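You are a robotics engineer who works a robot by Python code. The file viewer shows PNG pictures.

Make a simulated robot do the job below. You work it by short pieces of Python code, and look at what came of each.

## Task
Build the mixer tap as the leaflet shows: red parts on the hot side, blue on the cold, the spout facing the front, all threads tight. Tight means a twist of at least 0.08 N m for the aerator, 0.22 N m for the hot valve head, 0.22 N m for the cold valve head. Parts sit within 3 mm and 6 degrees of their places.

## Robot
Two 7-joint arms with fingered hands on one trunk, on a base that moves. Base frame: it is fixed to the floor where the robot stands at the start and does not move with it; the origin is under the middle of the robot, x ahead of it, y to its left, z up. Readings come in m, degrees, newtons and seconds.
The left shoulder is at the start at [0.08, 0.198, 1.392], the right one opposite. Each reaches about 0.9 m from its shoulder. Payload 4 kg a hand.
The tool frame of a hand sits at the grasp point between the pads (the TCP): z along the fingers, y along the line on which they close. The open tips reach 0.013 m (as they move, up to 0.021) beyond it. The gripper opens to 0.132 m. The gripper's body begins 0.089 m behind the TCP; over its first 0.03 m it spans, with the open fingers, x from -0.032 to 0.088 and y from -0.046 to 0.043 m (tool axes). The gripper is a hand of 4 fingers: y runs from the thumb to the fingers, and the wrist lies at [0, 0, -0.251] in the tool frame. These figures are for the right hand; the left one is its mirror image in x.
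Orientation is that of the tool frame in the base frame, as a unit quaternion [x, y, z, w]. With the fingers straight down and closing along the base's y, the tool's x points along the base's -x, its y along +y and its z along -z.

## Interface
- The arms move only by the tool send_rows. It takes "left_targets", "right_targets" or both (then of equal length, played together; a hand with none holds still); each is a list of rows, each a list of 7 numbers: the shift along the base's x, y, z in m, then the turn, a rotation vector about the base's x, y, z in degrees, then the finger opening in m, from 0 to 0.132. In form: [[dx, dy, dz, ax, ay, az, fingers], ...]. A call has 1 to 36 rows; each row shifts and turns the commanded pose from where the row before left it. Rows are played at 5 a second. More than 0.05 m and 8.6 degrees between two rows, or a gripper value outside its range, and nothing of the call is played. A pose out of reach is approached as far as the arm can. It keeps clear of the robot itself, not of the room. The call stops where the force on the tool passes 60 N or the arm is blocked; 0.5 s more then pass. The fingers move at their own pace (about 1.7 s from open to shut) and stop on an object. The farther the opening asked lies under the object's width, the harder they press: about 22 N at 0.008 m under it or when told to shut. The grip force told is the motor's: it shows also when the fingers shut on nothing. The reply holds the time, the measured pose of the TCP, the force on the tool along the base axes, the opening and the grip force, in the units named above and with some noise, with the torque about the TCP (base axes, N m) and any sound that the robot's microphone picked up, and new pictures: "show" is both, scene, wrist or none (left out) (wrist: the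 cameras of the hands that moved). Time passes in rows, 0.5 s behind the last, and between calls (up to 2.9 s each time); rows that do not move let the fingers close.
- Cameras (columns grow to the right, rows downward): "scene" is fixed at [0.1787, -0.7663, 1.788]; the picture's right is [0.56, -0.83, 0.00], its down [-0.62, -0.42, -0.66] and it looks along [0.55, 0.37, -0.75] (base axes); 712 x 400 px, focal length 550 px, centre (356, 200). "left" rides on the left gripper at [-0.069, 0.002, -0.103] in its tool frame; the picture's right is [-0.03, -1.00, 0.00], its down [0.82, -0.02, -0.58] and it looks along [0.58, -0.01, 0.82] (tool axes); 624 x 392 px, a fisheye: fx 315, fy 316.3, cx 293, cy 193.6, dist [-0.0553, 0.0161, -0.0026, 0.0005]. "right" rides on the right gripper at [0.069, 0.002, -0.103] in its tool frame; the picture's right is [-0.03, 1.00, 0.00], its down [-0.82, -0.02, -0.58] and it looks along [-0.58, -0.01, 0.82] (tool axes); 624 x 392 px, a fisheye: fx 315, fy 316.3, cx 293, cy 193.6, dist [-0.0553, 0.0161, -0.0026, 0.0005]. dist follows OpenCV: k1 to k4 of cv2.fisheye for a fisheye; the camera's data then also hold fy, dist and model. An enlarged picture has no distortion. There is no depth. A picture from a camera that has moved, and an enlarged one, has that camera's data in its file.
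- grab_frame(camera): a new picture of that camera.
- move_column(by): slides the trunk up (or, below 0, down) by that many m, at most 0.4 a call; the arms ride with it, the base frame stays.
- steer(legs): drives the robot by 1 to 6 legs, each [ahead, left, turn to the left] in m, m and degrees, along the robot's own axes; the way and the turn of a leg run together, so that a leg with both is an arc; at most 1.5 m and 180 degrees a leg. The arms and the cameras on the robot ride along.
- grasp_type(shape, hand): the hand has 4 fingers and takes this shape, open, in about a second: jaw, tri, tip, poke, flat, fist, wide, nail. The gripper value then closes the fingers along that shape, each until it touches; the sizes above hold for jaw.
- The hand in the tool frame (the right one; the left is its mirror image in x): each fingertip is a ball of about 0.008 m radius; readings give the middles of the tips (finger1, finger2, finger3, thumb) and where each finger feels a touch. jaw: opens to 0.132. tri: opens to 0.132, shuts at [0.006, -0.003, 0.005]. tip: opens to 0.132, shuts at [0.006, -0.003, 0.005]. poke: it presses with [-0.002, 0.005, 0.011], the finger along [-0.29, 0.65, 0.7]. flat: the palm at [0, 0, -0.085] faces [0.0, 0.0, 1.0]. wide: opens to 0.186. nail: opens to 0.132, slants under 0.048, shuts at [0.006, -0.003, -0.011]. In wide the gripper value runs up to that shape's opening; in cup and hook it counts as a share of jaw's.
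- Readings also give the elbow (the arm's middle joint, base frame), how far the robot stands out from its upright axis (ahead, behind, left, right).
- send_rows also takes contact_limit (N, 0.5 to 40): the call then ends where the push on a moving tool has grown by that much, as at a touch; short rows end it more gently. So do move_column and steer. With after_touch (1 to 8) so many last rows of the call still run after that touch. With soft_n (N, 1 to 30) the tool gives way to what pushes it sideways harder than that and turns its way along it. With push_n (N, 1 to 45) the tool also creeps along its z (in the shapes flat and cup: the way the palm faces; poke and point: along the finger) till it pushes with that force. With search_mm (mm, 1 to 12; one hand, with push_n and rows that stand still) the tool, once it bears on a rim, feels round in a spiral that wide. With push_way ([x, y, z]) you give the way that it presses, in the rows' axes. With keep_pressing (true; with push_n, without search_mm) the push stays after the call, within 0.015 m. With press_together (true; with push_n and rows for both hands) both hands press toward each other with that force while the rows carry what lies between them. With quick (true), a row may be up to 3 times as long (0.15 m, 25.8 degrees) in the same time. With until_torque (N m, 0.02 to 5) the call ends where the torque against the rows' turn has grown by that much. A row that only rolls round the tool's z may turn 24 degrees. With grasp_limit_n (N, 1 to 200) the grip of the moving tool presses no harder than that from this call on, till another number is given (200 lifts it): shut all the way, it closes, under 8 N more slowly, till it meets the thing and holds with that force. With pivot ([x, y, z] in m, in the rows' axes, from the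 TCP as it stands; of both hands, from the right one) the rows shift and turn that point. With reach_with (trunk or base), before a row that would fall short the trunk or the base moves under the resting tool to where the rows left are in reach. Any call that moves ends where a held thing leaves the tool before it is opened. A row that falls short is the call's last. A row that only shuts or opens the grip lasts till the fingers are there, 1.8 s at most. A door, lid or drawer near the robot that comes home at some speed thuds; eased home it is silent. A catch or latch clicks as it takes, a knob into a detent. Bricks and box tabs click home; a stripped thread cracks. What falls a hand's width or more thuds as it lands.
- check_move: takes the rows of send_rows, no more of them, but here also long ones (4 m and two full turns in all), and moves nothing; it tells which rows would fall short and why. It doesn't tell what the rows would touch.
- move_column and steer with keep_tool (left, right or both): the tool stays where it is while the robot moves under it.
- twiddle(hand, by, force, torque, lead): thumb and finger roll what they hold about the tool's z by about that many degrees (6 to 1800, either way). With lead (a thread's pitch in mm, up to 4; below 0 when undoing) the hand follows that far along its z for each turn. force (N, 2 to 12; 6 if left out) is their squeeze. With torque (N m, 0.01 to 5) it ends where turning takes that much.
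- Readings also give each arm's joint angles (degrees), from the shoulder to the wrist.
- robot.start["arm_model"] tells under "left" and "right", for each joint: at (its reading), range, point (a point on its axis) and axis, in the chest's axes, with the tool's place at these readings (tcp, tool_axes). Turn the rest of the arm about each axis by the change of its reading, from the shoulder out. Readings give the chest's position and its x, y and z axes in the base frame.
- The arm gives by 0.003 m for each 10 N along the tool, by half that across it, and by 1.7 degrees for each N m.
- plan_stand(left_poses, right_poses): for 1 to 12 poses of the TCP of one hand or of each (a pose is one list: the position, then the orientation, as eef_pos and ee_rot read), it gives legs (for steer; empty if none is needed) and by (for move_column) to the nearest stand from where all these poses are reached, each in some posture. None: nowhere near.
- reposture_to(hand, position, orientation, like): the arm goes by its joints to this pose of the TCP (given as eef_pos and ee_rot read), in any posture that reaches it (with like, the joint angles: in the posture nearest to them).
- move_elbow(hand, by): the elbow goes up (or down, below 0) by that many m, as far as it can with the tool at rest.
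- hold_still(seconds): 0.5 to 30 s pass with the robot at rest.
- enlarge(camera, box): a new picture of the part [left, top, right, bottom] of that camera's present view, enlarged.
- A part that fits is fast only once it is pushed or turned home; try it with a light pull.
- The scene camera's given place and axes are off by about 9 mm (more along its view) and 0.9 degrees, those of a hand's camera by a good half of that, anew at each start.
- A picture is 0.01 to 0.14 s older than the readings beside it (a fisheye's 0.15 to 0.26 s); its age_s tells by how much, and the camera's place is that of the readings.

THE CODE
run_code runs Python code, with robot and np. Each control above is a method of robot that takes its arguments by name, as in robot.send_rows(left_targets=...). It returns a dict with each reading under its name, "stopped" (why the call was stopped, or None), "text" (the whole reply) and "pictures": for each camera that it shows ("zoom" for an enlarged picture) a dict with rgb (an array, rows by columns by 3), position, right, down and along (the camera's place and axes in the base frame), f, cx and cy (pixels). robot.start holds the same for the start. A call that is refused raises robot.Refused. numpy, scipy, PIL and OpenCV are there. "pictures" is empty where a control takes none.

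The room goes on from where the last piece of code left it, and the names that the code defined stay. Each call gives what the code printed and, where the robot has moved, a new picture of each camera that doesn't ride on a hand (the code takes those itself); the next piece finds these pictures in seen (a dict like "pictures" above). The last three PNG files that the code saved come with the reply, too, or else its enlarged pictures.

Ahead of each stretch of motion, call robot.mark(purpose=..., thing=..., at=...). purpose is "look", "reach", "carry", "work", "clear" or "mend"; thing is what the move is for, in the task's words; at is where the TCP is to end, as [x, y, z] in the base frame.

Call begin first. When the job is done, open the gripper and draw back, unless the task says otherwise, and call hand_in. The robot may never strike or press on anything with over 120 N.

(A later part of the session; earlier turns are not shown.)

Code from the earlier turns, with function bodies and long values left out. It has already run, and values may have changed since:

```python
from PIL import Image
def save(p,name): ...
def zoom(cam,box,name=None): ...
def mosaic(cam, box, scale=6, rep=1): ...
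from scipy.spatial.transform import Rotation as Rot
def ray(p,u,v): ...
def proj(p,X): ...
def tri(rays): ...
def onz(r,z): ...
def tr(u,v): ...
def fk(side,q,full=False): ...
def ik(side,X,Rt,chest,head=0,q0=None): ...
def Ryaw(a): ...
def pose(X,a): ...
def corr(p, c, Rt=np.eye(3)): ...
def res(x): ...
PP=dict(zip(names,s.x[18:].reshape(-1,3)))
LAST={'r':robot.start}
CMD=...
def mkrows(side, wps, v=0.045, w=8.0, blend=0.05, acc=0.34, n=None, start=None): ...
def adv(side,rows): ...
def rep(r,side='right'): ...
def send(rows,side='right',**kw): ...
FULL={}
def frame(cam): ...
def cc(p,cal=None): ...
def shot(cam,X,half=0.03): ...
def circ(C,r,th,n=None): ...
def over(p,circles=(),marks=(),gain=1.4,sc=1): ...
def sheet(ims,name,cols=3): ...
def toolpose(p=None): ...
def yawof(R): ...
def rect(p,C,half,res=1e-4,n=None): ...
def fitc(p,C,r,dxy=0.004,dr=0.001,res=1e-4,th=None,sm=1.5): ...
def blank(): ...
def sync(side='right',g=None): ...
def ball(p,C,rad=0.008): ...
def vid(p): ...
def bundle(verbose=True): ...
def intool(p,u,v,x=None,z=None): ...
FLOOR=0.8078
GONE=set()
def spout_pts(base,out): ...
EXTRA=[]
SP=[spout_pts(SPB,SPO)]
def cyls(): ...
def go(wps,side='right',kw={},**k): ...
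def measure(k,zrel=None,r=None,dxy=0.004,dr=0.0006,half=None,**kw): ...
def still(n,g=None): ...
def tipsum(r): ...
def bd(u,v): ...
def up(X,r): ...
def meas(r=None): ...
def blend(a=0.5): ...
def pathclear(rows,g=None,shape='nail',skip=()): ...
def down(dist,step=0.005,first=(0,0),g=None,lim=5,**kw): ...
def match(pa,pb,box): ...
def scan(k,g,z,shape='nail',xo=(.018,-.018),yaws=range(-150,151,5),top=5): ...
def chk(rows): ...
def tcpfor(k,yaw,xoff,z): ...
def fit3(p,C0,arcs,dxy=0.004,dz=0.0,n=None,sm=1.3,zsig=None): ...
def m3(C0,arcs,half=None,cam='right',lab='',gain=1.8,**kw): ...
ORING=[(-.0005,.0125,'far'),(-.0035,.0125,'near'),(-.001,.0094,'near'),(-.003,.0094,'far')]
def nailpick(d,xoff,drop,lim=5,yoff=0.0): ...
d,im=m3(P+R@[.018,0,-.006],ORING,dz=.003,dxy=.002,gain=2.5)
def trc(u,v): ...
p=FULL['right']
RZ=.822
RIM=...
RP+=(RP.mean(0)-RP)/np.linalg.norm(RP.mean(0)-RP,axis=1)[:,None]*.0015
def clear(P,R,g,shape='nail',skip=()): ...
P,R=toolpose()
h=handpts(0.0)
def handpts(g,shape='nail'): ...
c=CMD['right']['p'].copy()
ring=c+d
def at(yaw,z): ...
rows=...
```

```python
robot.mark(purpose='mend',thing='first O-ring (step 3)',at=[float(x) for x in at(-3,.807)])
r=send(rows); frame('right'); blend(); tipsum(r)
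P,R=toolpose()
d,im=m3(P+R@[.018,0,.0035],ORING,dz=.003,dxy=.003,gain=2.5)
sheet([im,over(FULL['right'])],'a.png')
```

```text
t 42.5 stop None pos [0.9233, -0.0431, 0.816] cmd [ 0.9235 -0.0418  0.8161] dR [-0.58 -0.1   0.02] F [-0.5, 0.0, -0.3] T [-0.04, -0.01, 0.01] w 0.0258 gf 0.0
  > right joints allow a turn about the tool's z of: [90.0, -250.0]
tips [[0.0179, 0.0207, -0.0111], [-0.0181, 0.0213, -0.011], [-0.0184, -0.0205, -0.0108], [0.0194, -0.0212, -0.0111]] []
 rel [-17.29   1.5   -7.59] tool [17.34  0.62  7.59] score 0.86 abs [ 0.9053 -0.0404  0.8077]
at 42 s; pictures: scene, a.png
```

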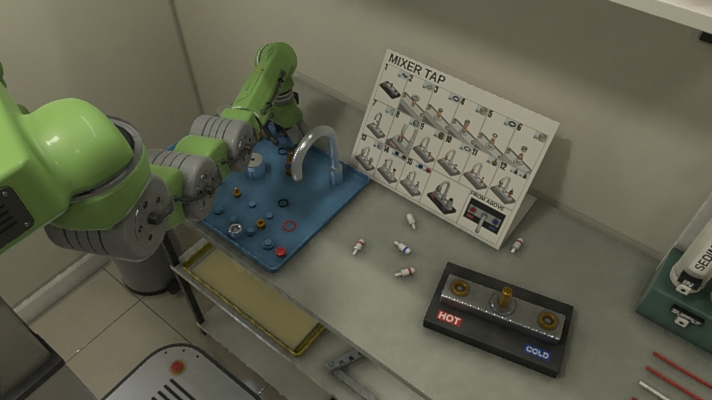

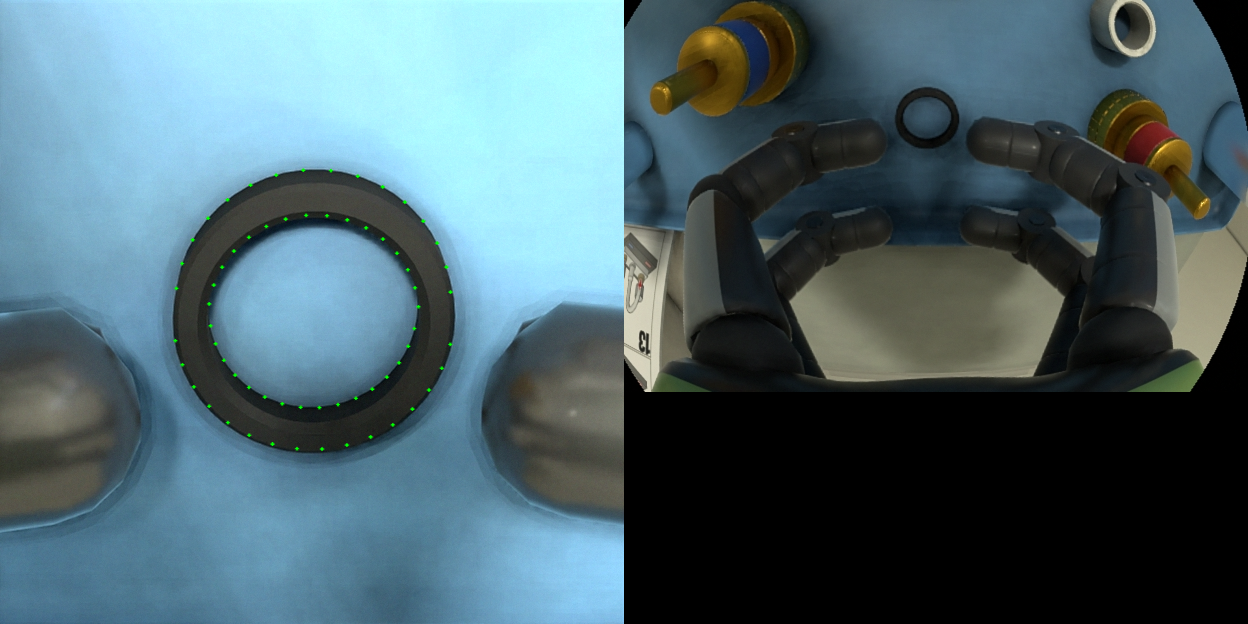

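```python
robot.mark(purpose='reach',thing='first O-ring (step 3)',at=[float(x) for x in at(-3,.807)])
r=nailpick(R@np.array([.0181,.0006,0]),.0185,.006)
P,R=toolpose()
d,im=m3(P+R@[.018,0,-.006],ORING,dz=.002,dxy=.002,gain=2.5)
Image.fromarray(im).save('a.png')
```

```text
t 43.1 stop None pos [0.9246, -0.0421, 0.8092] cmd [ 0.9237 -0.0415  0.8099] dR [-0.58 -0.1   0.02] F [-0.5, -0.4, 1.1] T [0.0, -0.02, -0.03] w 0.0256 gf 0.0
  > right joints allow a turn about the tool's z of: [90.0, -260.0]
t 45.6 stop None pos [0.9225, -0.0414, 0.8046] cmd [ 0.9237 -0.0415  0.8099] dR [-0.58 -0.1   0.02] F [-0.3, 0.8, 1.6] T [-0.01, 0.02, -0.04] w 0.0066 gf 5.0
  > right joints allow a turn about the tool's z of: [90.0, -260.0]
tips [[0.0183, 0.0124, -0.0123], [-0.0177, 0.0059, -0.012], [-0.0176, -0.006, -0.0107], [0.0189, -0.0142, -0.0131]] [('right_touch', [[0.0175, 0.0067, -0.0052], None, None, [0.0154, -0.0152, -0.0048]])]
 rel [-17.66  -1.76   6.62] tool [17.55 -2.77 -6.57] score 0.64 abs [ 0.9051 -0.0429  0.8104]
at 46 s; pictures: scene, a.png
```

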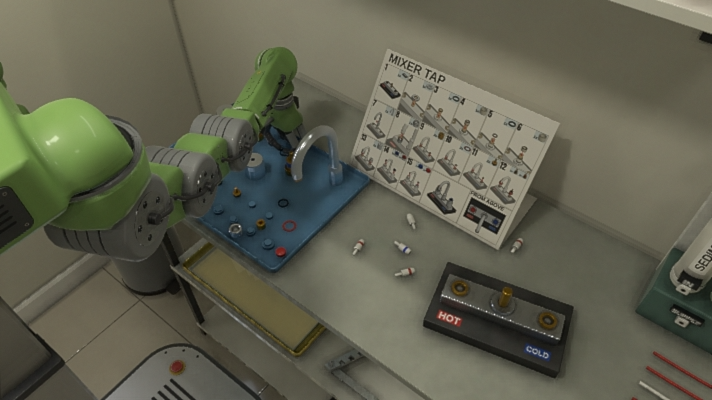

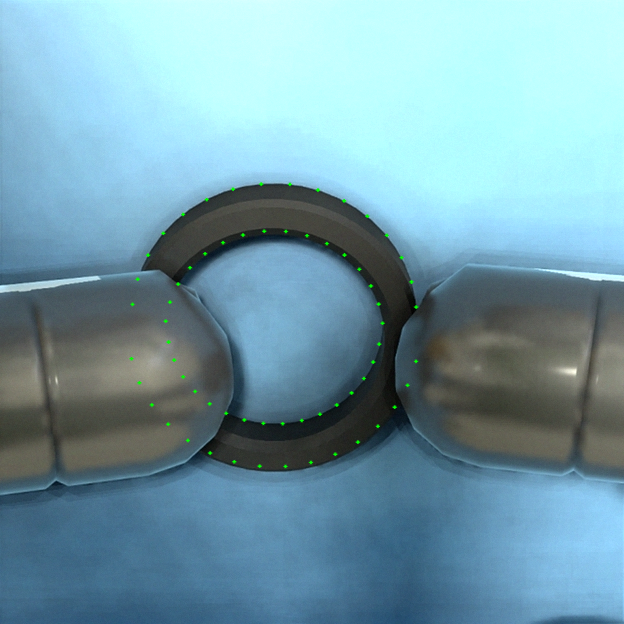

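```python
r=robot.hold_still(seconds=0.5); rep(r); tipsum(r); frame('right'); P,R=toolpose(); print(P)
sheet([over(shot('right',P+R@[.018,0,-.006],0.022),gain=2.5),over(shot('right',P+R@[-.018,0,-.006],0.022),gain=2.5)],'a.png')
```

```text
t 46.1 stop None pos [0.9219, -0.0419, 0.8028] cmd [ 0.9237 -0.0415  0.8042] dR [-0.58 -0.1   0.02] F [-0.8, 0.3, 0.5] T [0.01, 0.03, 0.01] w 0.0021 gf 0.0
tips [[0.0184, 0.0082, -0.0129], [-0.0182, 0.0061, -0.01], [-0.0184, -0.0059, -0.0103], [0.0197, -0.0103, -0.0125]] [('right_touch', [[0.0172, 0.0025, -0.0059], None, None, None])]
[ 0.9232 -0.0413  0.8034]
at 46 s; pictures: scene, a.png
```

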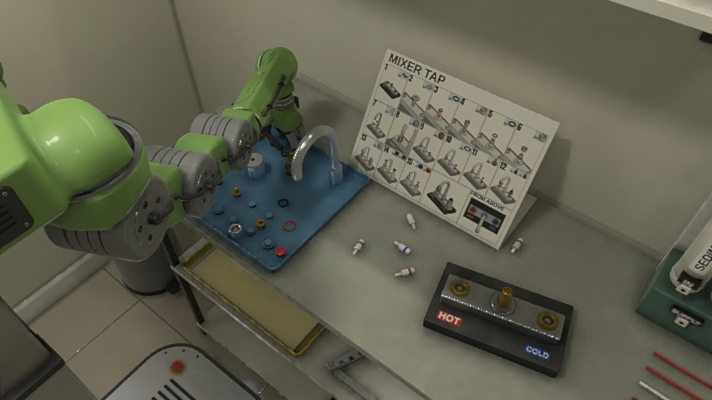

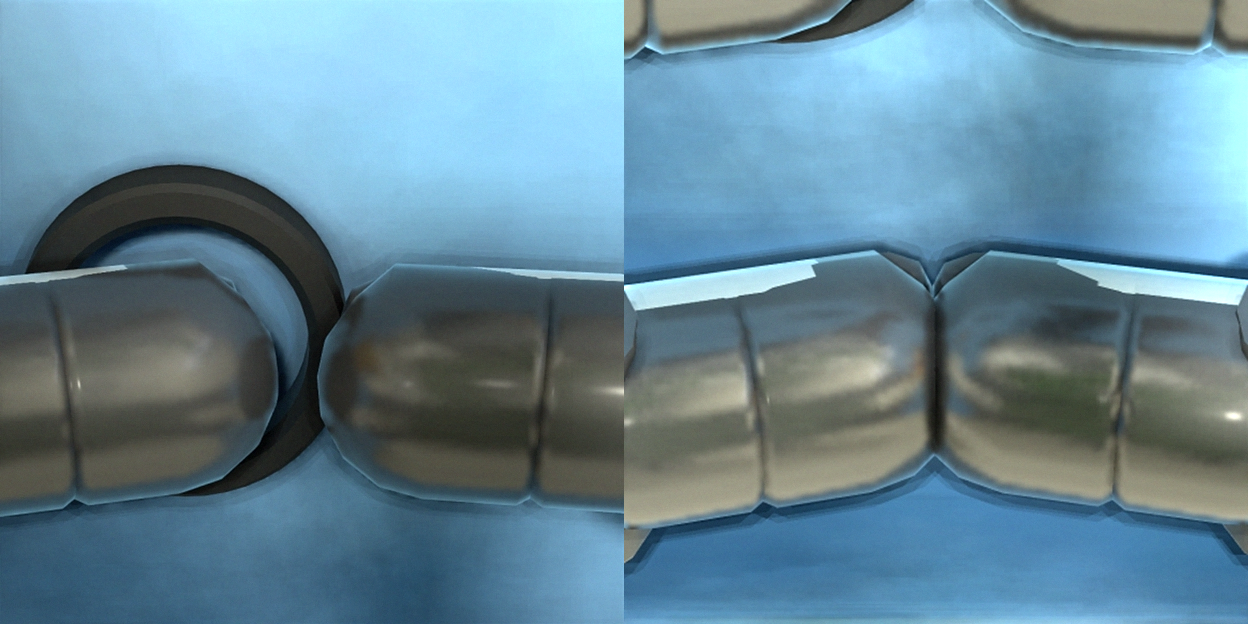

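```python
OR2=[(-.001,.0125,'far'),(-.003,.0125,'near')]
d,im=m3(P+R@[.018,-.0095,-.006],ORING,dz=.003,dxy=.002,gain=2.5)
robot.mark(purpose='mend',thing='first O-ring (step 3)',at=[float(x) for x in P+d-R@[.0185,0,0]])
e=d-R@[.0185,0,0]
print(clear(P+[e[0],e[1],0],R,.028,skip=('o2',)))
tilt=np.degrees(Rot.from_matrix(CMD['right']['R']@R.T).as_rotvec()); print(tilt)
r=send([[0,0,.006,0,0,0,0.0],[float(e[0]),float(e[1]),0.001,0,0,0,0.028],[0,0,0,0,0,0,0.028]]); frame('right'); blend(); tipsum(r); P,R=toolpose()
d,im2=m3(P+R@[.018,0,.001],ORING,dz=.003,dxy=.002,gain=2.5)
sheet([im,im2],'a.png')
```

```text
rel [-18.49  -8.26   9.24] tool [18.02 -9.32 -9.16] score 0.67 abs [ 0.9047 -0.0495  0.8127]
(4.3, 'hb')
[ 0.4726 -0.031   0.0902]
t 47.3 stop None pos [0.923, -0.0515, 0.8091] cmd [ 0.9236 -0.0508  0.8112] dR [-0.46  0.01  0.02] F [-0.1, 0.4, -1.5] T [0.03, 0.02, 0.0] w 0.0244 gf 0.1
  > right joints allow a turn about the tool's z of: [90.0, -250.0]
tips [[0.0178, 0.022, -0.0105], [-0.0174, 0.0219, -0.0108], [-0.0187, -0.021, -0.0106], [0.0186, -0.0219, -0.0117]] []
 rel [-18.8    1.05   1.44] tool [18.83  0.07 -1.47] score 0.83 abs [ 0.9037 -0.05    0.8111]
at 47 s; pictures: scene, a.png
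```

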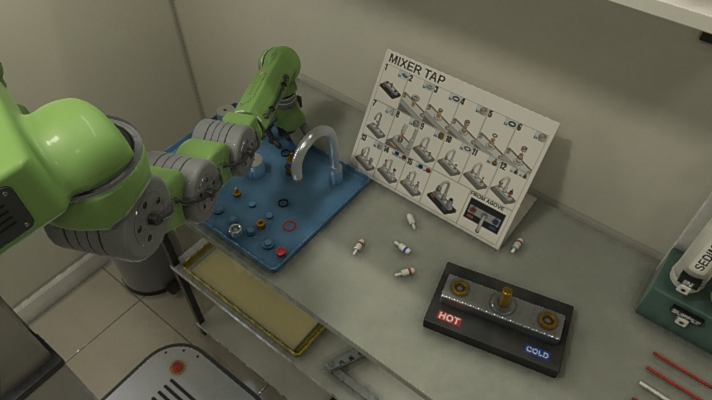

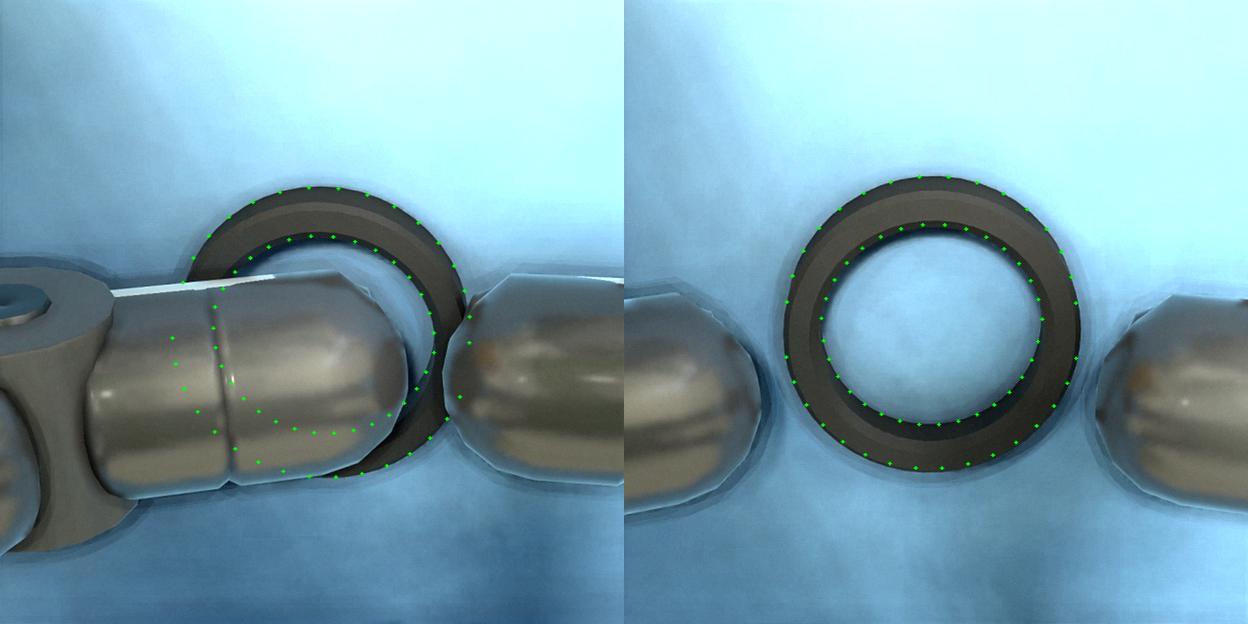

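```python
r=send([[-0.0002,0,-0.002,0.45,0,0,0.028]]+still(7),push_n=4); frame('right'); tipsum(r); P,R=toolpose(); print(P); CMD['right']['R']=Ryaw(-3)
ORING=[(-.001,.0127,'far'),(-.003,.0127,'near'),(-.001,.0094,'near'),(-.003,.0094,'far')]
d,im2=m3(P+R@[.018,0,-.007],ORING,dz=.003,dxy=.002,gain=2.5)
sheet([im2,over(shot('right',P+R@[-.018,0,-.006],0.028),gain=2.5)],'a.png')
```

```text
t 49.3 stop None pos [0.9234, -0.0508, 0.801] cmd [ 0.923  -0.051   0.8083] dR [-0.22 -0.12  0.02] F [0.0, -0.1, 4.2] T [-0.08, 0.03, 0.0] w 0.028 gf 0.2
  > right joints allow a turn about the tool's z of: [90.0, -250.0]
tips [[0.0178, 0.022, -0.0105], [-0.0174, 0.0219, -0.0108], [-0.0187, -0.021, -0.0106], [0.0182, -0.0226, -0.0104]] [('right_touch', [[0.0199, 0.0159, -0.0031], None, [-0.0178, -0.0172, -0.0028], [0.0209, -0.0173, -0.003]])]
[ 0.9229 -0.0519  0.7999]
 rel [-18.72   0.83   9.39] tool [18.72 -0.16 -9.42] score 0.76 abs [ 0.9042 -0.0511  0.8093]
at 49 s; pictures: scene, a.png
```

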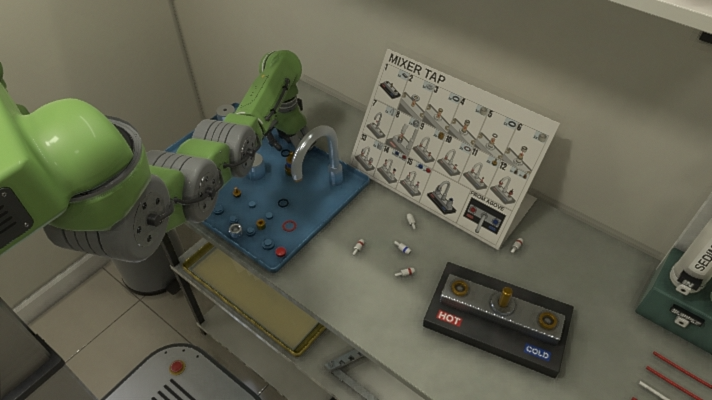

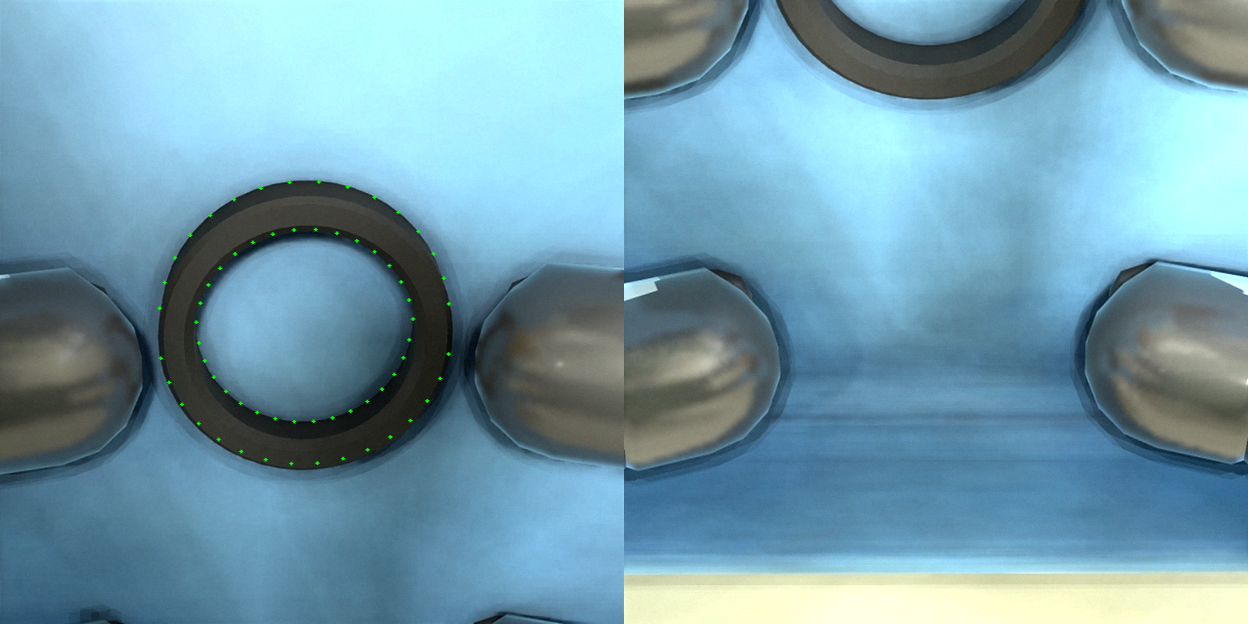

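```python
r=send(still(2,0.0),push_n=3,grasp_limit_n=5); frame('right'); tipsum(r); P,R=toolpose(); CMD['right']['p'][2]=meas()[2]
ORING=[(-.001,.0127,'far'),(-.004,.0127,'near'),(-.001,.0094,'near'),(-.004,.0094,'far')]
d,im2=m3(P+R@[.018,0,-.008],ORING,dz=.003,dxy=.002,gain=2.5)
Image.fromarray(im2).save('a.png')
```

```text
t 50.2 stop None pos [0.9233, -0.0512, 0.8008] cmd [ 0.923  -0.051   0.8083] dR [ 0.23 -0.12 -0.09] F [0.3, -0.2, 2.9] T [0.0, -0.02, -0.05] w 0.0179 gf 0.0
  > right joints allow a turn about the tool's z of: [90.0, -250.0]
tips [[0.0179, 0.0187, -0.0114], [-0.018, 0.011, -0.0109], [-0.0179, -0.012, -0.0106], [0.0182, -0.021, -0.0105]] [('right_touch', [[0.0191, 0.0171, -0.0046], [-0.018, 0.011, -0.0033], [-0.0176, -0.0126, -0.003], [0.0187, -0.0212, -0.0029]])]
 rel [-19.     0.37  10.62] tool [ 18.99  -0.62 -10.63] score 0.85 abs [ 0.9038 -0.0518  0.8103]
at 50 s; pictures: scene, a.png
```

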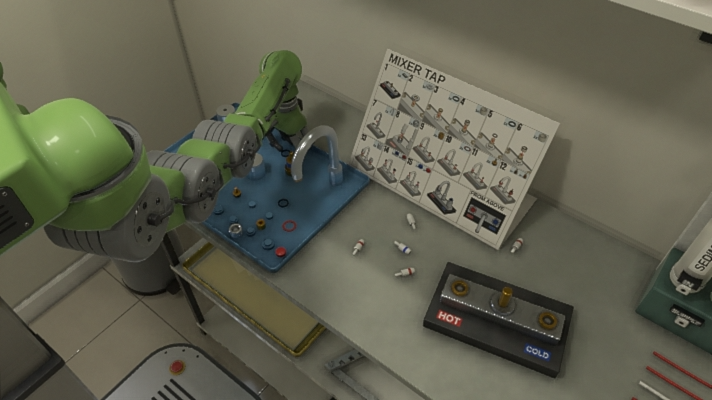

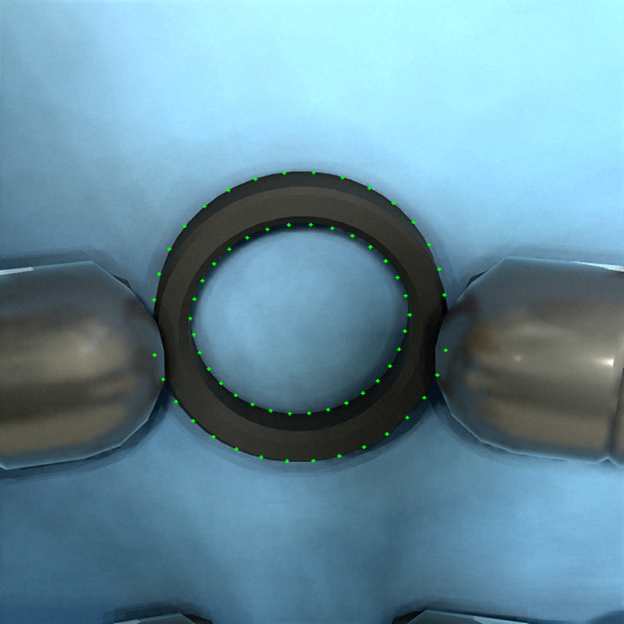

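```python
r=send(still(4,0.0),push_n=3,grasp_limit_n=5); tipsum(r)
robot.mark(purpose='carry',thing='first O-ring (step 3)',at=[0.79,-0.697,0.87])
if r['right_grip_force']>3 and r['right_fingertips'][0][1]-r['right_fingertips'][3][1]>0.031:
    r=send([[0,0,.006,0,0,0,0],[0,0,.008,0,0,0,0]]); tipsum(r)
frame('right'); P,R=toolpose(); blend()
d,im2=m3(P+R@[.0185,0,-.010],ORING,dz=.003,dxy=.002,gain=2.5)
Image.fromarray(im2).save('a.png')
```

```text
t 51.1 stop None pos [0.9237, -0.0513, 0.801] cmd [ 0.923  -0.051   0.8002] dR [ 0.23 -0.01 -0.09] F [-0.5, -0.6, 3.6] T [-0.04, 0.07, 0.02] w 0.0096 gf 4.9
  > right joints allow a turn about the tool's z of: [90.0, -250.0]
tips [[0.0181, 0.0173, -0.0113], [-0.0182, 0.0064, -0.0115], [-0.0182, -0.0074, -0.0106], [0.0195, -0.0176, -0.0108]] [('right_touch', [[0.0181, 0.013, -0.0071], None, None, [0.0196, -0.0119, -0.0063]])]
t 51.9 stop None pos [0.923, -0.051, 0.816] cmd [ 0.923  -0.051   0.8142] dR [ 0.23 -0.12 -0.09] F [-1.1, 0.7, -0.1] T [0.0, -0.03, -0.01] w 0.009 gf 5.1
  > right joints allow a turn about the tool's z of: [90.0, -250.0]
tips [[0.0181, 0.0173, -0.0113], [-0.0182, 0.0064, -0.0115], [-0.0182, -0.0074, -0.0106], [0.0195, -0.0176, -0.0108]] [('right_touch', [[0.0187, 0.0123, -0.004], None, None, [0.0211, -0.0119, -0.0038]])]
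 rel [-19.14   1.32   8.  ] tool [19.17  0.34 -8.04] score 0.96 abs [ 0.9032 -0.0495  0.8238]
at 52 s; pictures: scene, a.png
```

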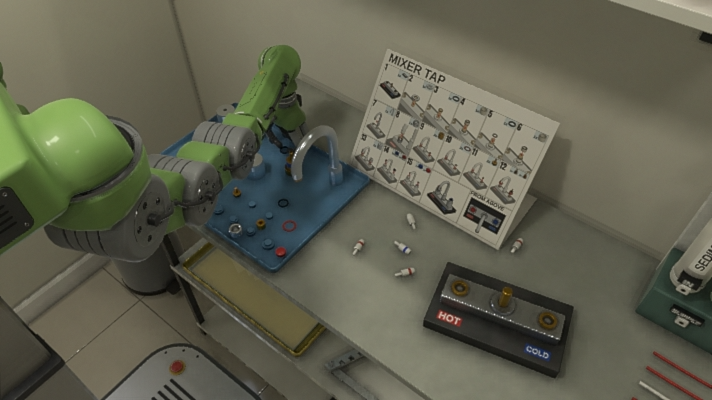

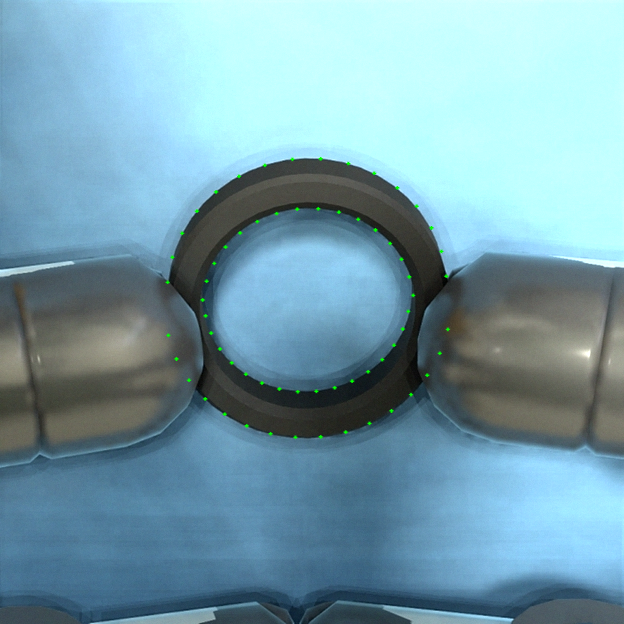

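```python
HELD=np.array([.0192,.0003,-.008]); GONE.add('o2')
PP['pin'][:2]=[0.7712,-0.6952]
c=CMD['right']['p'].copy(); Rt=Ryaw(-10); A=np.r_[PP['pin'][:2],0.916+0.010]-Rt@HELD*[1,1,0]
rows=mkrows('right',[(c+[-.003,0,0.085],Ryaw(-3)),((0.76,-0.04,0.90),),((0.68,-0.13,0.895),),((0.69,-0.33,0.90),),((0.76,-0.56,0.945),),(A+[0,0.01,.025],Rt),(A,)],blend=0.05)
print(min(pathclear(rows,.01)[:-2]))
def run(rows,**kw):
    t=robot.check_move(right_targets=rows[:36])['text'].split('\n')[0]
    if 'every row' not in t: print('NOT RUN',t); return None
    for i in range(0,len(rows),36):
        r=send(rows[i:i+36],**kw)
        if r['stopped']: break
    frame('right'); blend(); return r
r=run(rows); tipsum(r); P,R=toolpose()
dh,im=m3(P+R@HELD,ORING,dz=.001,dxy=.0015,gain=2.5,lab='held')
FLT=0.871
dp,im2=m3(np.r_[PP['pin'][:2],FLT],[(-.0005,.022,'near',75),(0,.0103,'near',60)],dz=.004,dxy=.004,lab='flange')
sheet([im,im2],'a.png')
```

```text
(12.8, 'hb')
t 55.5 stop None pos [0.6925, -0.3234, 0.8993] cmd [ 0.7901 -0.6988  0.926 ] dR [ 0.1  -0.12  3.46] F [0.6, -0.8, 0.1] T [0.0, -0.01, 0.0] w 0.0067 gf 4.6
  > right hand out of reach, approached as far as the arm can: row 13 (row 13: the arm would meet the robot's body; short by 0.006 m and 0.0 degrees)
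  > right joints allow a turn about the tool's z of: [160.0, -190.0]
tips [[0.0181, 0.0175, -0.0106], [-0.0176, 0.0049, -0.0095], [-0.018, -0.0064, -0.0096], [0.0195, -0.0151, -0.0111]] [('right_touch', [[0.0182, 0.0129, -0.0037], None, None, [0.0167, -0.0109, -0.0036]])]
held rel [-18.52   3.08   5.92] tool [18.73  0.9  -5.98] score 1.41 abs [ 0.6724 -0.3225  0.9055]
flange rel [  80.77 -373.03  -30.01] tool [-123.58 -361.1    30.45] score 0.41 abs [ 0.7716 -0.6986  0.8696]
at 56 s; pictures: scene, a.png
```

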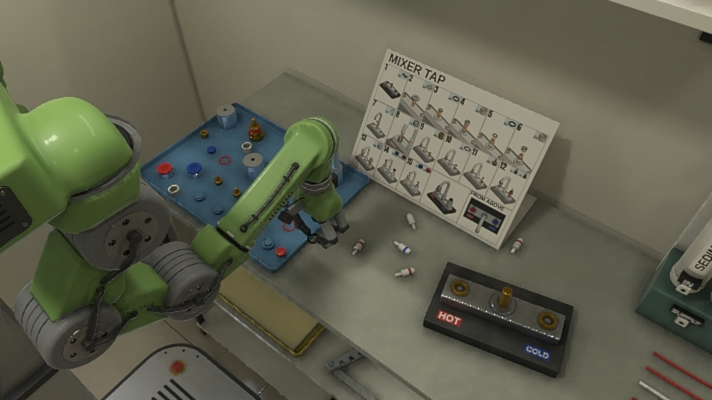

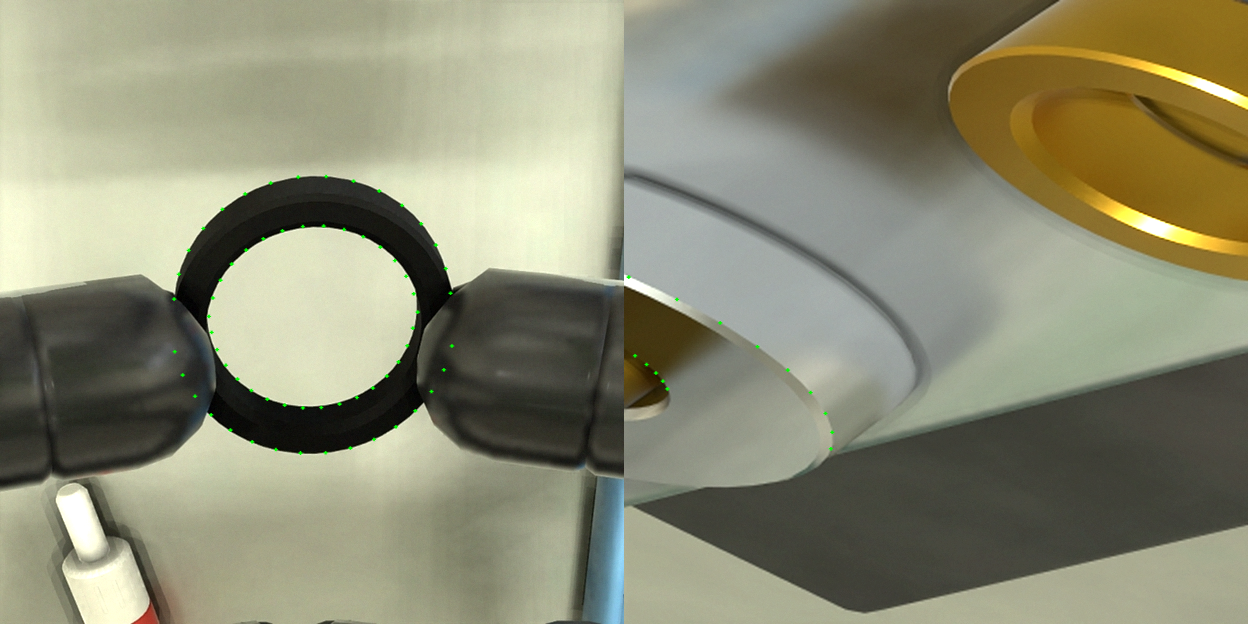

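```python
def resync():
    frame('right'); CMD['right']['p']=meas(); CMD['right']['R']=Ryaw(yawof(toolpose()[1]))
def run(rows,**kw):
    t=robot.check_move(right_targets=rows[:36])['text'].split('\n')[0]
    if 'every row' not in t: print('NOT RUN',t); return None
    for i in range(0,len(rows),36):
        r=send(rows[i:i+36],**kw)
        if r['stopped'] or 'out of reach' in r['text']: resync(); print('SHORT'); return r
    frame('right'); blend(); return r
resync(); HELD=np.array([.0187,.0009,-.006])
A=np.r_[PP['pin'][:2],0.916+0.009]-Rt@HELD*[1,1,0]
r=run(mkrows('right',[((0.73,-0.42,0.905),),((0.77,-0.58,0.945),),(A+[0,0.01,.022],Rt),(A,)],blend=0.05)); tipsum(r); P,R=toolpose()
dh,im=m3(P+R@HELD,ORING,dz=.001,dxy=.0015,gain=2.5,lab='held')
dp,im2=m3(np.r_[PP['pin'][:2],FLT],[(-.0005,.022,'near',75),(0,.0103,'near',60)],dz=.004,dxy=.004,lab='flange')
sheet([im,im2],'a.png')
```

```text
t 58.8 stop None pos [0.7908, -0.6988, 0.9246] cmd [ 0.7895 -0.6993  0.925 ] dR [ 0.43 -0.38 -0.21] F [0.0, 0.1, 0.1] T [-0.01, -0.02, 0.0] w 0.0069 gf 4.7
  > right joints allow a turn about the tool's z of: [170.0, -190.0]
tips [[0.018, 0.0169, -0.0107], [-0.0176, 0.0049, -0.0095], [-0.018, -0.0064, -0.0096], [0.0201, -0.0159, -0.0115]] [('right_touch', [[0.0173, 0.0117, -0.0032], None, None, [0.016, -0.0122, -0.0032]])]
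held rel [-18.31   3.56   6.28] tool [18.62  0.28 -6.37] score 0.79 abs [ 0.7727 -0.6945  0.9313]
flange rel [-18.78   4.31 -54.02] tool [19.51  0.59 53.93] score 1.15 abs [ 0.7722 -0.6938  0.871 ]
at 59 s; pictures: scene, a.png
```

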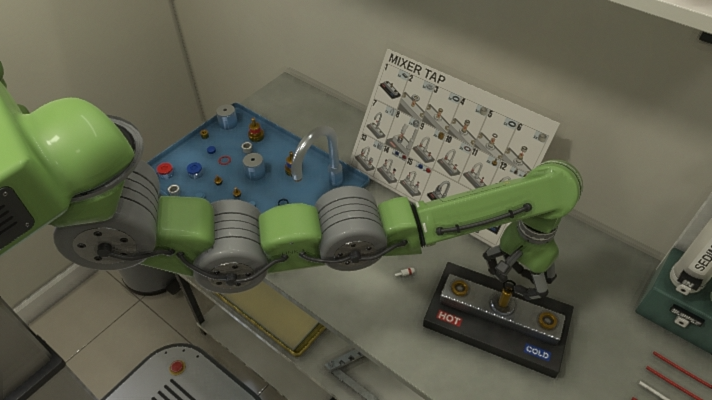

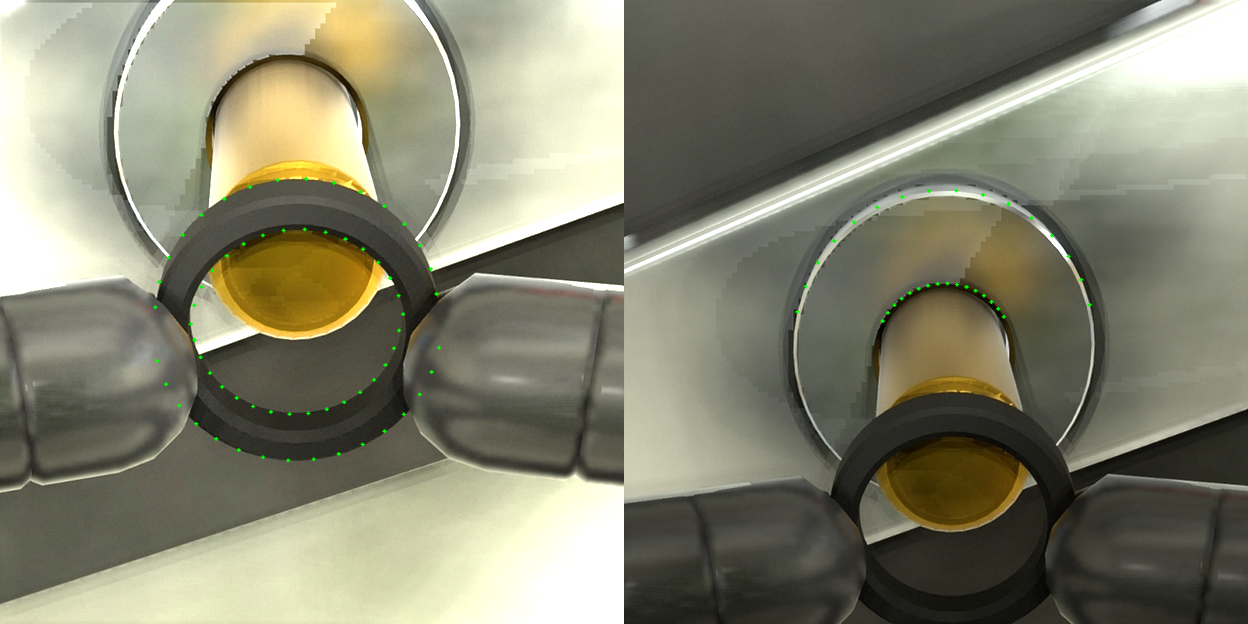

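```python
PINTOP=[(-.0015,.009,'far',80),(0,.0075,'far',70)]
dt,im=m3(P+dp+[0,0,.045],PINTOP,dz=0,dxy=.002,lab='pin top',half=.016)
e=(dt+dp)/2-dh; print(e*1000)
Image.fromarray(im).save('a.png')
```

```text
pin top rel [-19.76   4.3   -9.02] tool [20.25  0.66  8.93] score 0.99 abs [ 0.7712 -0.6938  0.916 ]
[ -0.9585   0.7383 -37.8055]
at 59 s; pictures: a.png
```

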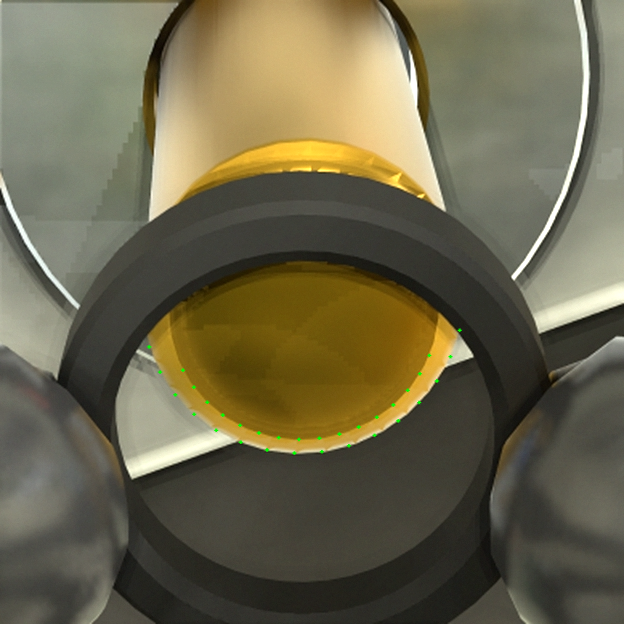

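```python
r=down(0.060,step=0.004,first=(-0.0009,0.0007),lim=4,soft_n=2); tipsum(r); P,R=toolpose(); print(P)
sheet([over(shot('right',P+R@HELD,0.025),gain=2),over(shot('scene',P+R@HELD,0.04),gain=1.8)[:,44:668]],'a.png')
```

```text
t 62.8 stop stopped in row 16 (right hand): the force on the tool changed by as much as was asked; the commanded pose now lies on the row's line, as far along as the tool got pos [0.7903, -0.6989, 0.8674] cmd [ 0.7893 -0.6982  0.8649] dR [ 0.21 -0.25 -0.21] F [-0.3, -0.6, 1.4] T [-0.02, 0.05, 0.03] w 0.0074 gf 4.9
  > right joints allow a turn about the tool's z of: [160.0, -190.0]
  > stopped in row 16 (right hand): the force on the tool changed by as much as was asked; the commanded pose now lies on the row's line, as far along as the tool got
tips [[0.018, 0.0169, -0.0107], [-0.0176, 0.0049, -0.0095], [-0.018, -0.0064, -0.0096], [0.0201, -0.0159, -0.0115]] [('right_touch', [[0.0174, 0.0117, -0.0042], None, None, [0.0176, -0.0122, -0.0037]])]
[ 0.7897 -0.6978  0.8682]
at 63 s; pictures: scene, a.png
```

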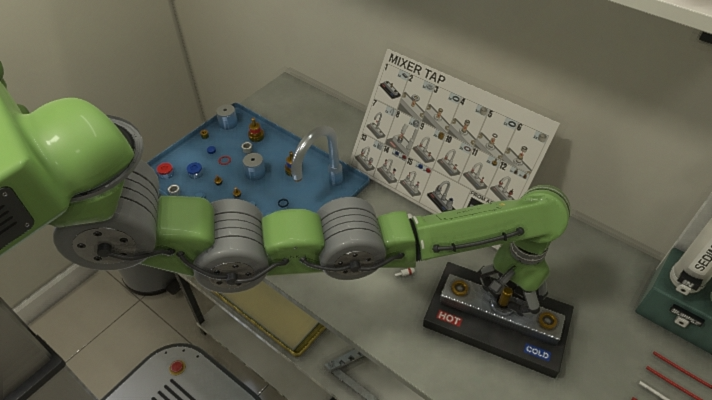

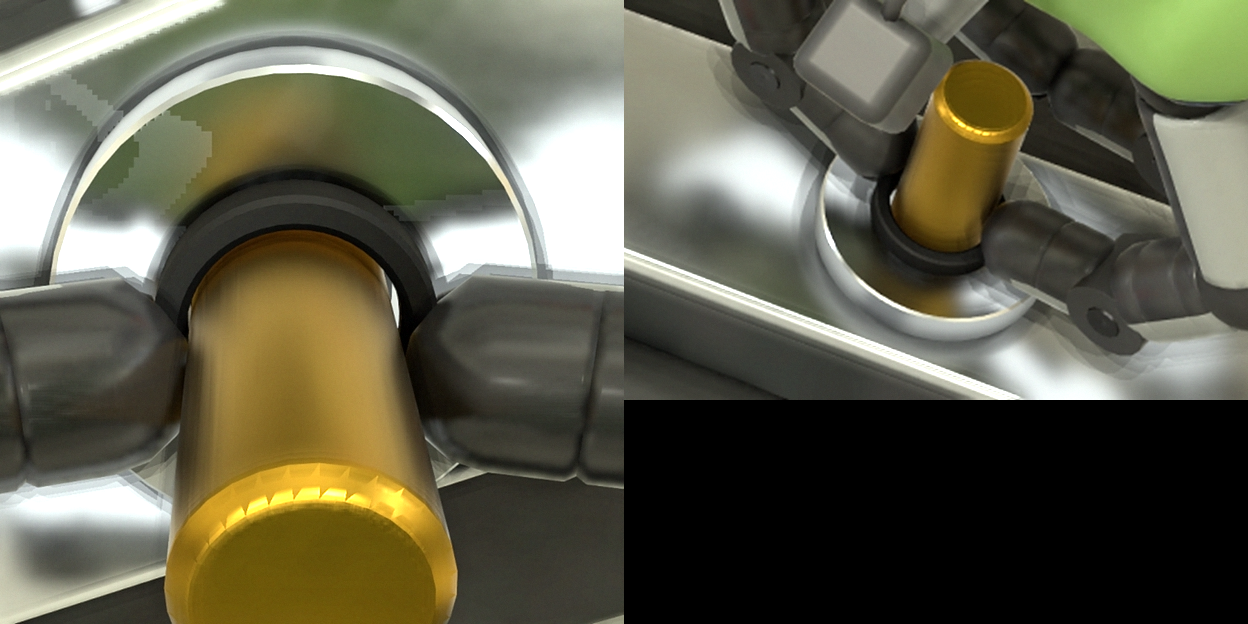

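```python
EXTRA[:]=[('stack',np.r_[PP['pin'][:2],.871],.022)]
for k in('sl1','sl2'): scan(k,.032,0.806)
scan('o1',.028,0.802)
blank()
```

```text
sl1 0.018 []
sl1 -0.018 []
sl2 0.018 [(8.4, 'hr', -125)]
sl2 -0.018 [(8.4, 'hr', 55)]
o1 0.018 [(7.4, 'spoutarch', 45)]
o1 -0.018 [(9.9, 'spoutarch', -130), (2.4, 'p6', -70)]
at 63 s; pictures: z.png
```

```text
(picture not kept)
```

```python
def scan(k,g,z,shape='nail',xo=(.018,-.018),yaws=range(-150,151,4),thr=1):
    for xoff in xo:
        L=[clear(np.r_[PP[k][:2],z]-Ryaw(a)@[xoff,0,0],Ryaw(a),g,shape,(k,))+(a,) for a in yaws]
        print(k,shape,xoff,[l for i,l in enumerate(L) if l[0]>thr and l[0]>=max(x[0] for x in L[max(0,i-2):i+3])])
scan('sl1',.032,0.809,thr=-3); scan('sl1',.034,0.822,'tip'); scan('sl2',.034,0.822,'tip'); scan('sl2',.032,0.808)
blank()
```

```text
sl1 nail 0.018 [(-0.7, 'kr', -14)]
sl1 nail -0.018 [(3.0, 'rim', -2)]
sl1 tip 0.018 [(11.1, 'rim', -6)]
sl1 tip -0.018 [(3.2, 'rim', -2)]
sl2 tip 0.018 [(13.0, 'hr', -134), (8.1, 'hr', 150)]
sl2 tip -0.018 [(11.7, 'hr', -22), (13.0, 'hr', 46)]
sl2 nail 0.018 [(10.0, 'w2', -130)]
sl2 nail -0.018 [(10.0, 'w2', 50)]
at 63 s; pictures: z.png
```

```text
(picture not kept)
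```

```python
def letgo(thing,g,dz,lateral=(0,0),rows0=1):
    CMD['right']['p']=meas(); c=CMD['right']['p'].copy()
    robot.mark(purpose='clear',thing=thing,at=[float(x) for x in c+[*lateral,dz]])
    st=dict(CMD['right']); st['g']=g
    rows=still(rows0,g)+mkrows('right',[(c+[0,0,dz*.8],),(c+[*lateral,dz],)],start=st,v=.04,blend=.01)
    r=send(rows); frame('right'); blend(); return r
r=letgo('first O-ring (step 3)',0.032,0.065)
sheet([over(shot('right',PP['pin']-[0,0,.03],0.04)),over(shot('scene',PP['pin']-[0,0,.03],0.04),gain=1.8)[:,44:668]],'b.png')
A=tcpfor('sl2',50,-.018,0.835)
BACK=[((0.76,-0.56,0.93),),((0.70,-0.33,0.87),),((0.675,-0.13,0.87),)]
rows=mkrows('right',BACK+[((0.76,-0.02,0.895),),(A+[0,0,.06],Ryaw(50),0.034),(A,)],blend=0.05)
print(min(pathclear(rows,skip=('sl2',))))
robot.mark(purpose='reach',thing='first sleeve (step 4)',at=[float(x) for x in A-[0,0,.027]])
r=run(rows); P,R=toolpose()
SLEEVE=[(-.0005,.0127,'far'),(-.0145,.0127,'near'),(0,.0103,'all')]
d,im=m3(PP['sl2'],SLEEVE,dz=.004,dxy=.004,gain=1.3)
sheet([im,over(FULL['right'])],'a.png')
```

```text
t 65.2 stop None pos [0.7894, -0.6972, 0.9321] cmd [ 0.79   -0.6984  0.9328] dR [ 0.21 -0.25 -0.33] F [1.0, 1.2, -0.3] T [0.02, -0.01, -0.01] w 0.0324 gf 0.0
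  > right joints allow a turn about the tool's z of: [170.0, -180.0]
(18.1, 'hr')
t 70.2 stop None pos [0.8526, 0.0232, 0.8348] cmd [0.8506 0.0243 0.835 ] dR [ 0.52  0.24 -0.31] F [-0.5, 0.1, 0.4] T [0.03, 0.01, 0.04] w 0.0329 gf 0.0
  > right joints allow a turn about the tool's z of: [140.0, -210.0]
 rel [  9.14  16.92 -15.16] tool [-18.73   3.85  15.3 ] score 0.79 abs [0.8617 0.0413 0.8202]
at 70 s; pictures: scene, b.png, a.png
```

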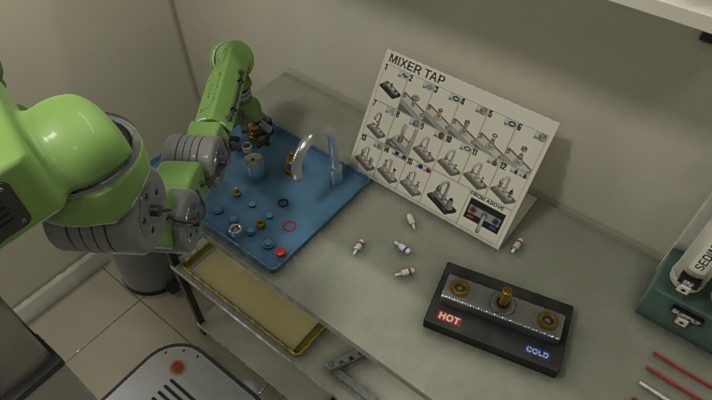

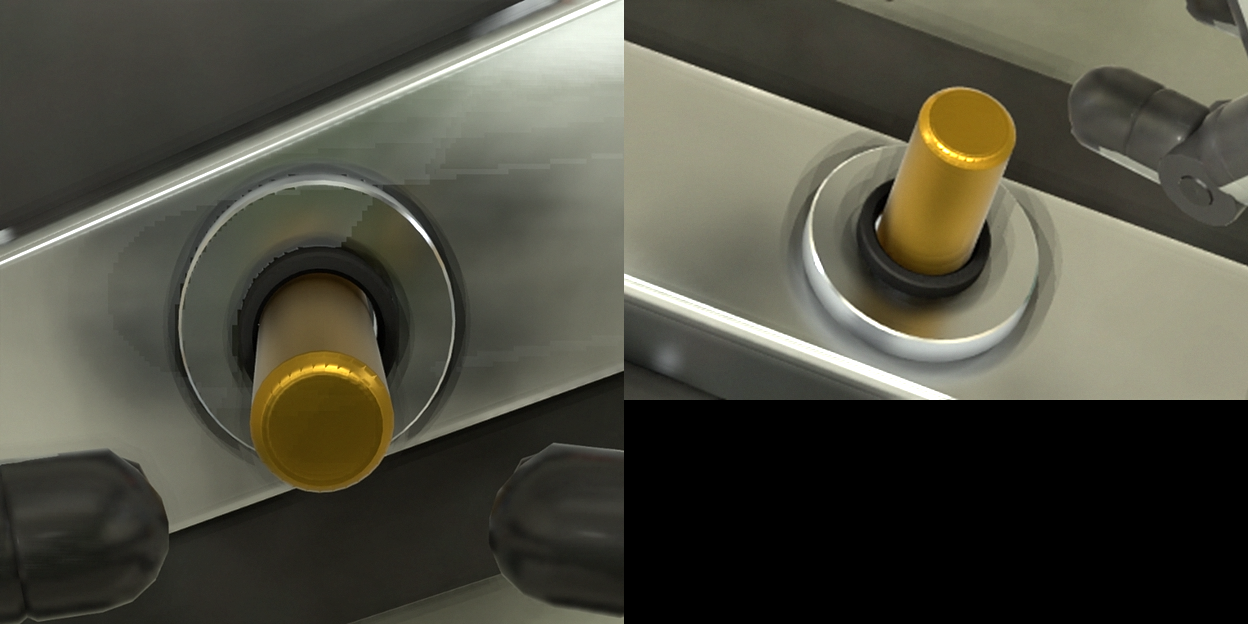

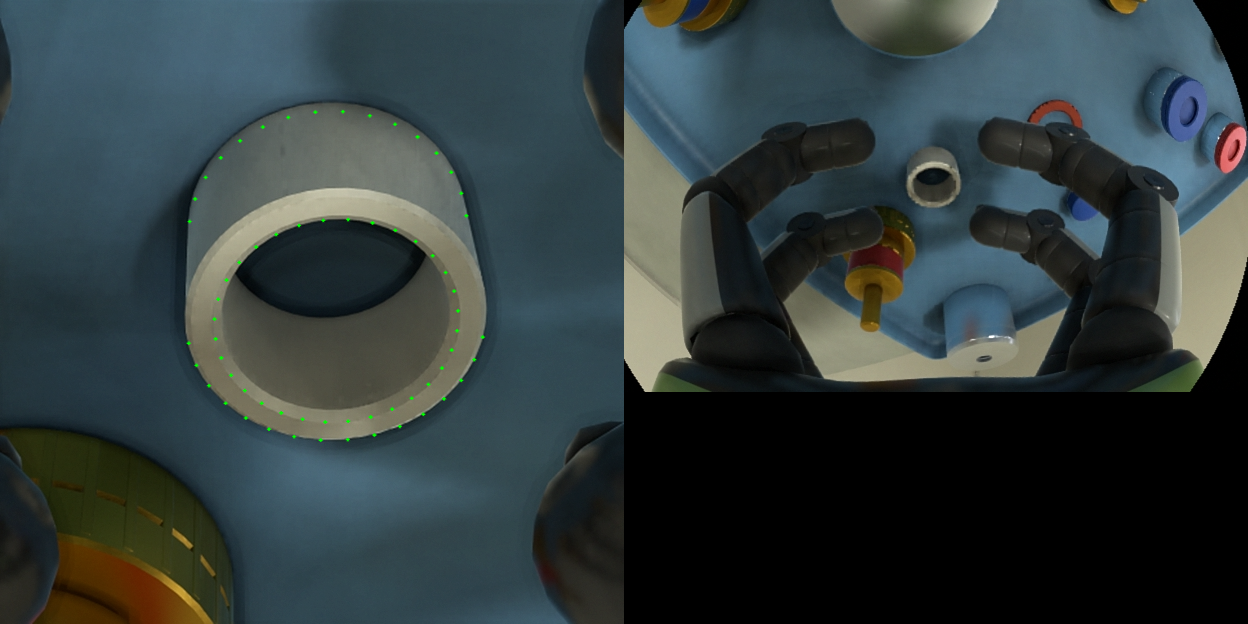

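```python
SLEEVE=[(-.0005,.0127,'far'),(-.0155,.0127,'near'),(0,.0103,'all')]
def tiltfix():
    R=toolpose()[1]; R2=Rot.from_quat(LAST['r']['right_ee_rot']).as_matrix(); z=(R[:,2]+R2[:,2])/2
    return np.degrees(np.cross(z,[0,0,-1.]))
def approach(d,tool,v=.012,level=True,**kw):
    # bring the point at d (from the TCP, base axes) to the tool point `tool`
    R=CMD['right']['R']; e=d-R@np.array(tool); c=CMD['right']['p'].copy()
    rows=mkrows('right',[(c+[e[0],e[1],e[2]*.4],),(c+e,)],v=v,blend=.004,acc=.5)
    t=tiltfix()
    if level and np.linalg.norm(t)>.25: rows[0][3:6]=[float(x) for x in t*.8]
    r=send(rows,**kw); CMD['right']['R']=R; frame('right'); return r
def shut(lim,n=3,g=0.0,**kw):
    r=send(still(n,g),grasp_limit_n=lim,**kw); frame('right'); tipsum(r); return r
r=approach(d,[-.018,0,-.015])
r=shut(9); P,R=toolpose()
d,im=m3(P+R@[-.018,0,-.015],SLEEVE,dz=.002,dxy=.002,gain=1.3)
Image.fromarray(im).save('a.png')
```

```text
t 72.0 stop None pos [0.8488, 0.0267, 0.8047] cmd [0.8491 0.0272 0.8049] dR [ 0.59  0.11 -0.31] F [-0.2, -0.2, 0.2] T [0.04, -0.02, 0.0] w 0.0329 gf 0.1
  > right joints allow a turn about the tool's z of: [140.0, -210.0]
t 77.6 stop None pos [0.8488, 0.0268, 0.8047] cmd [0.8491 0.0272 0.8049] dR [ 0.    0.   -0.31] F [-0.2, 0.9, -0.5] T [0.01, 0.03, 0.01] w 0.0071 gf 8.9
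  > right joints allow a turn about the tool's z of: [140.0, -210.0]
tips [[0.0175, 0.0036, -0.0111], [-0.0184, 0.0178, -0.012], [-0.0184, -0.0177, -0.0123], [0.019, -0.0081, -0.0112]] [('right_touch', [None, [-0.0186, 0.0122, -0.0126], [-0.0181, -0.0128, -0.0128], None])]
 rel [12.22 13.65 18.17] tool [-18.36  -0.53 -18.13] score 0.92 abs [0.8622 0.0396 0.8233]
at 78 s; pictures: scene, a.png
```

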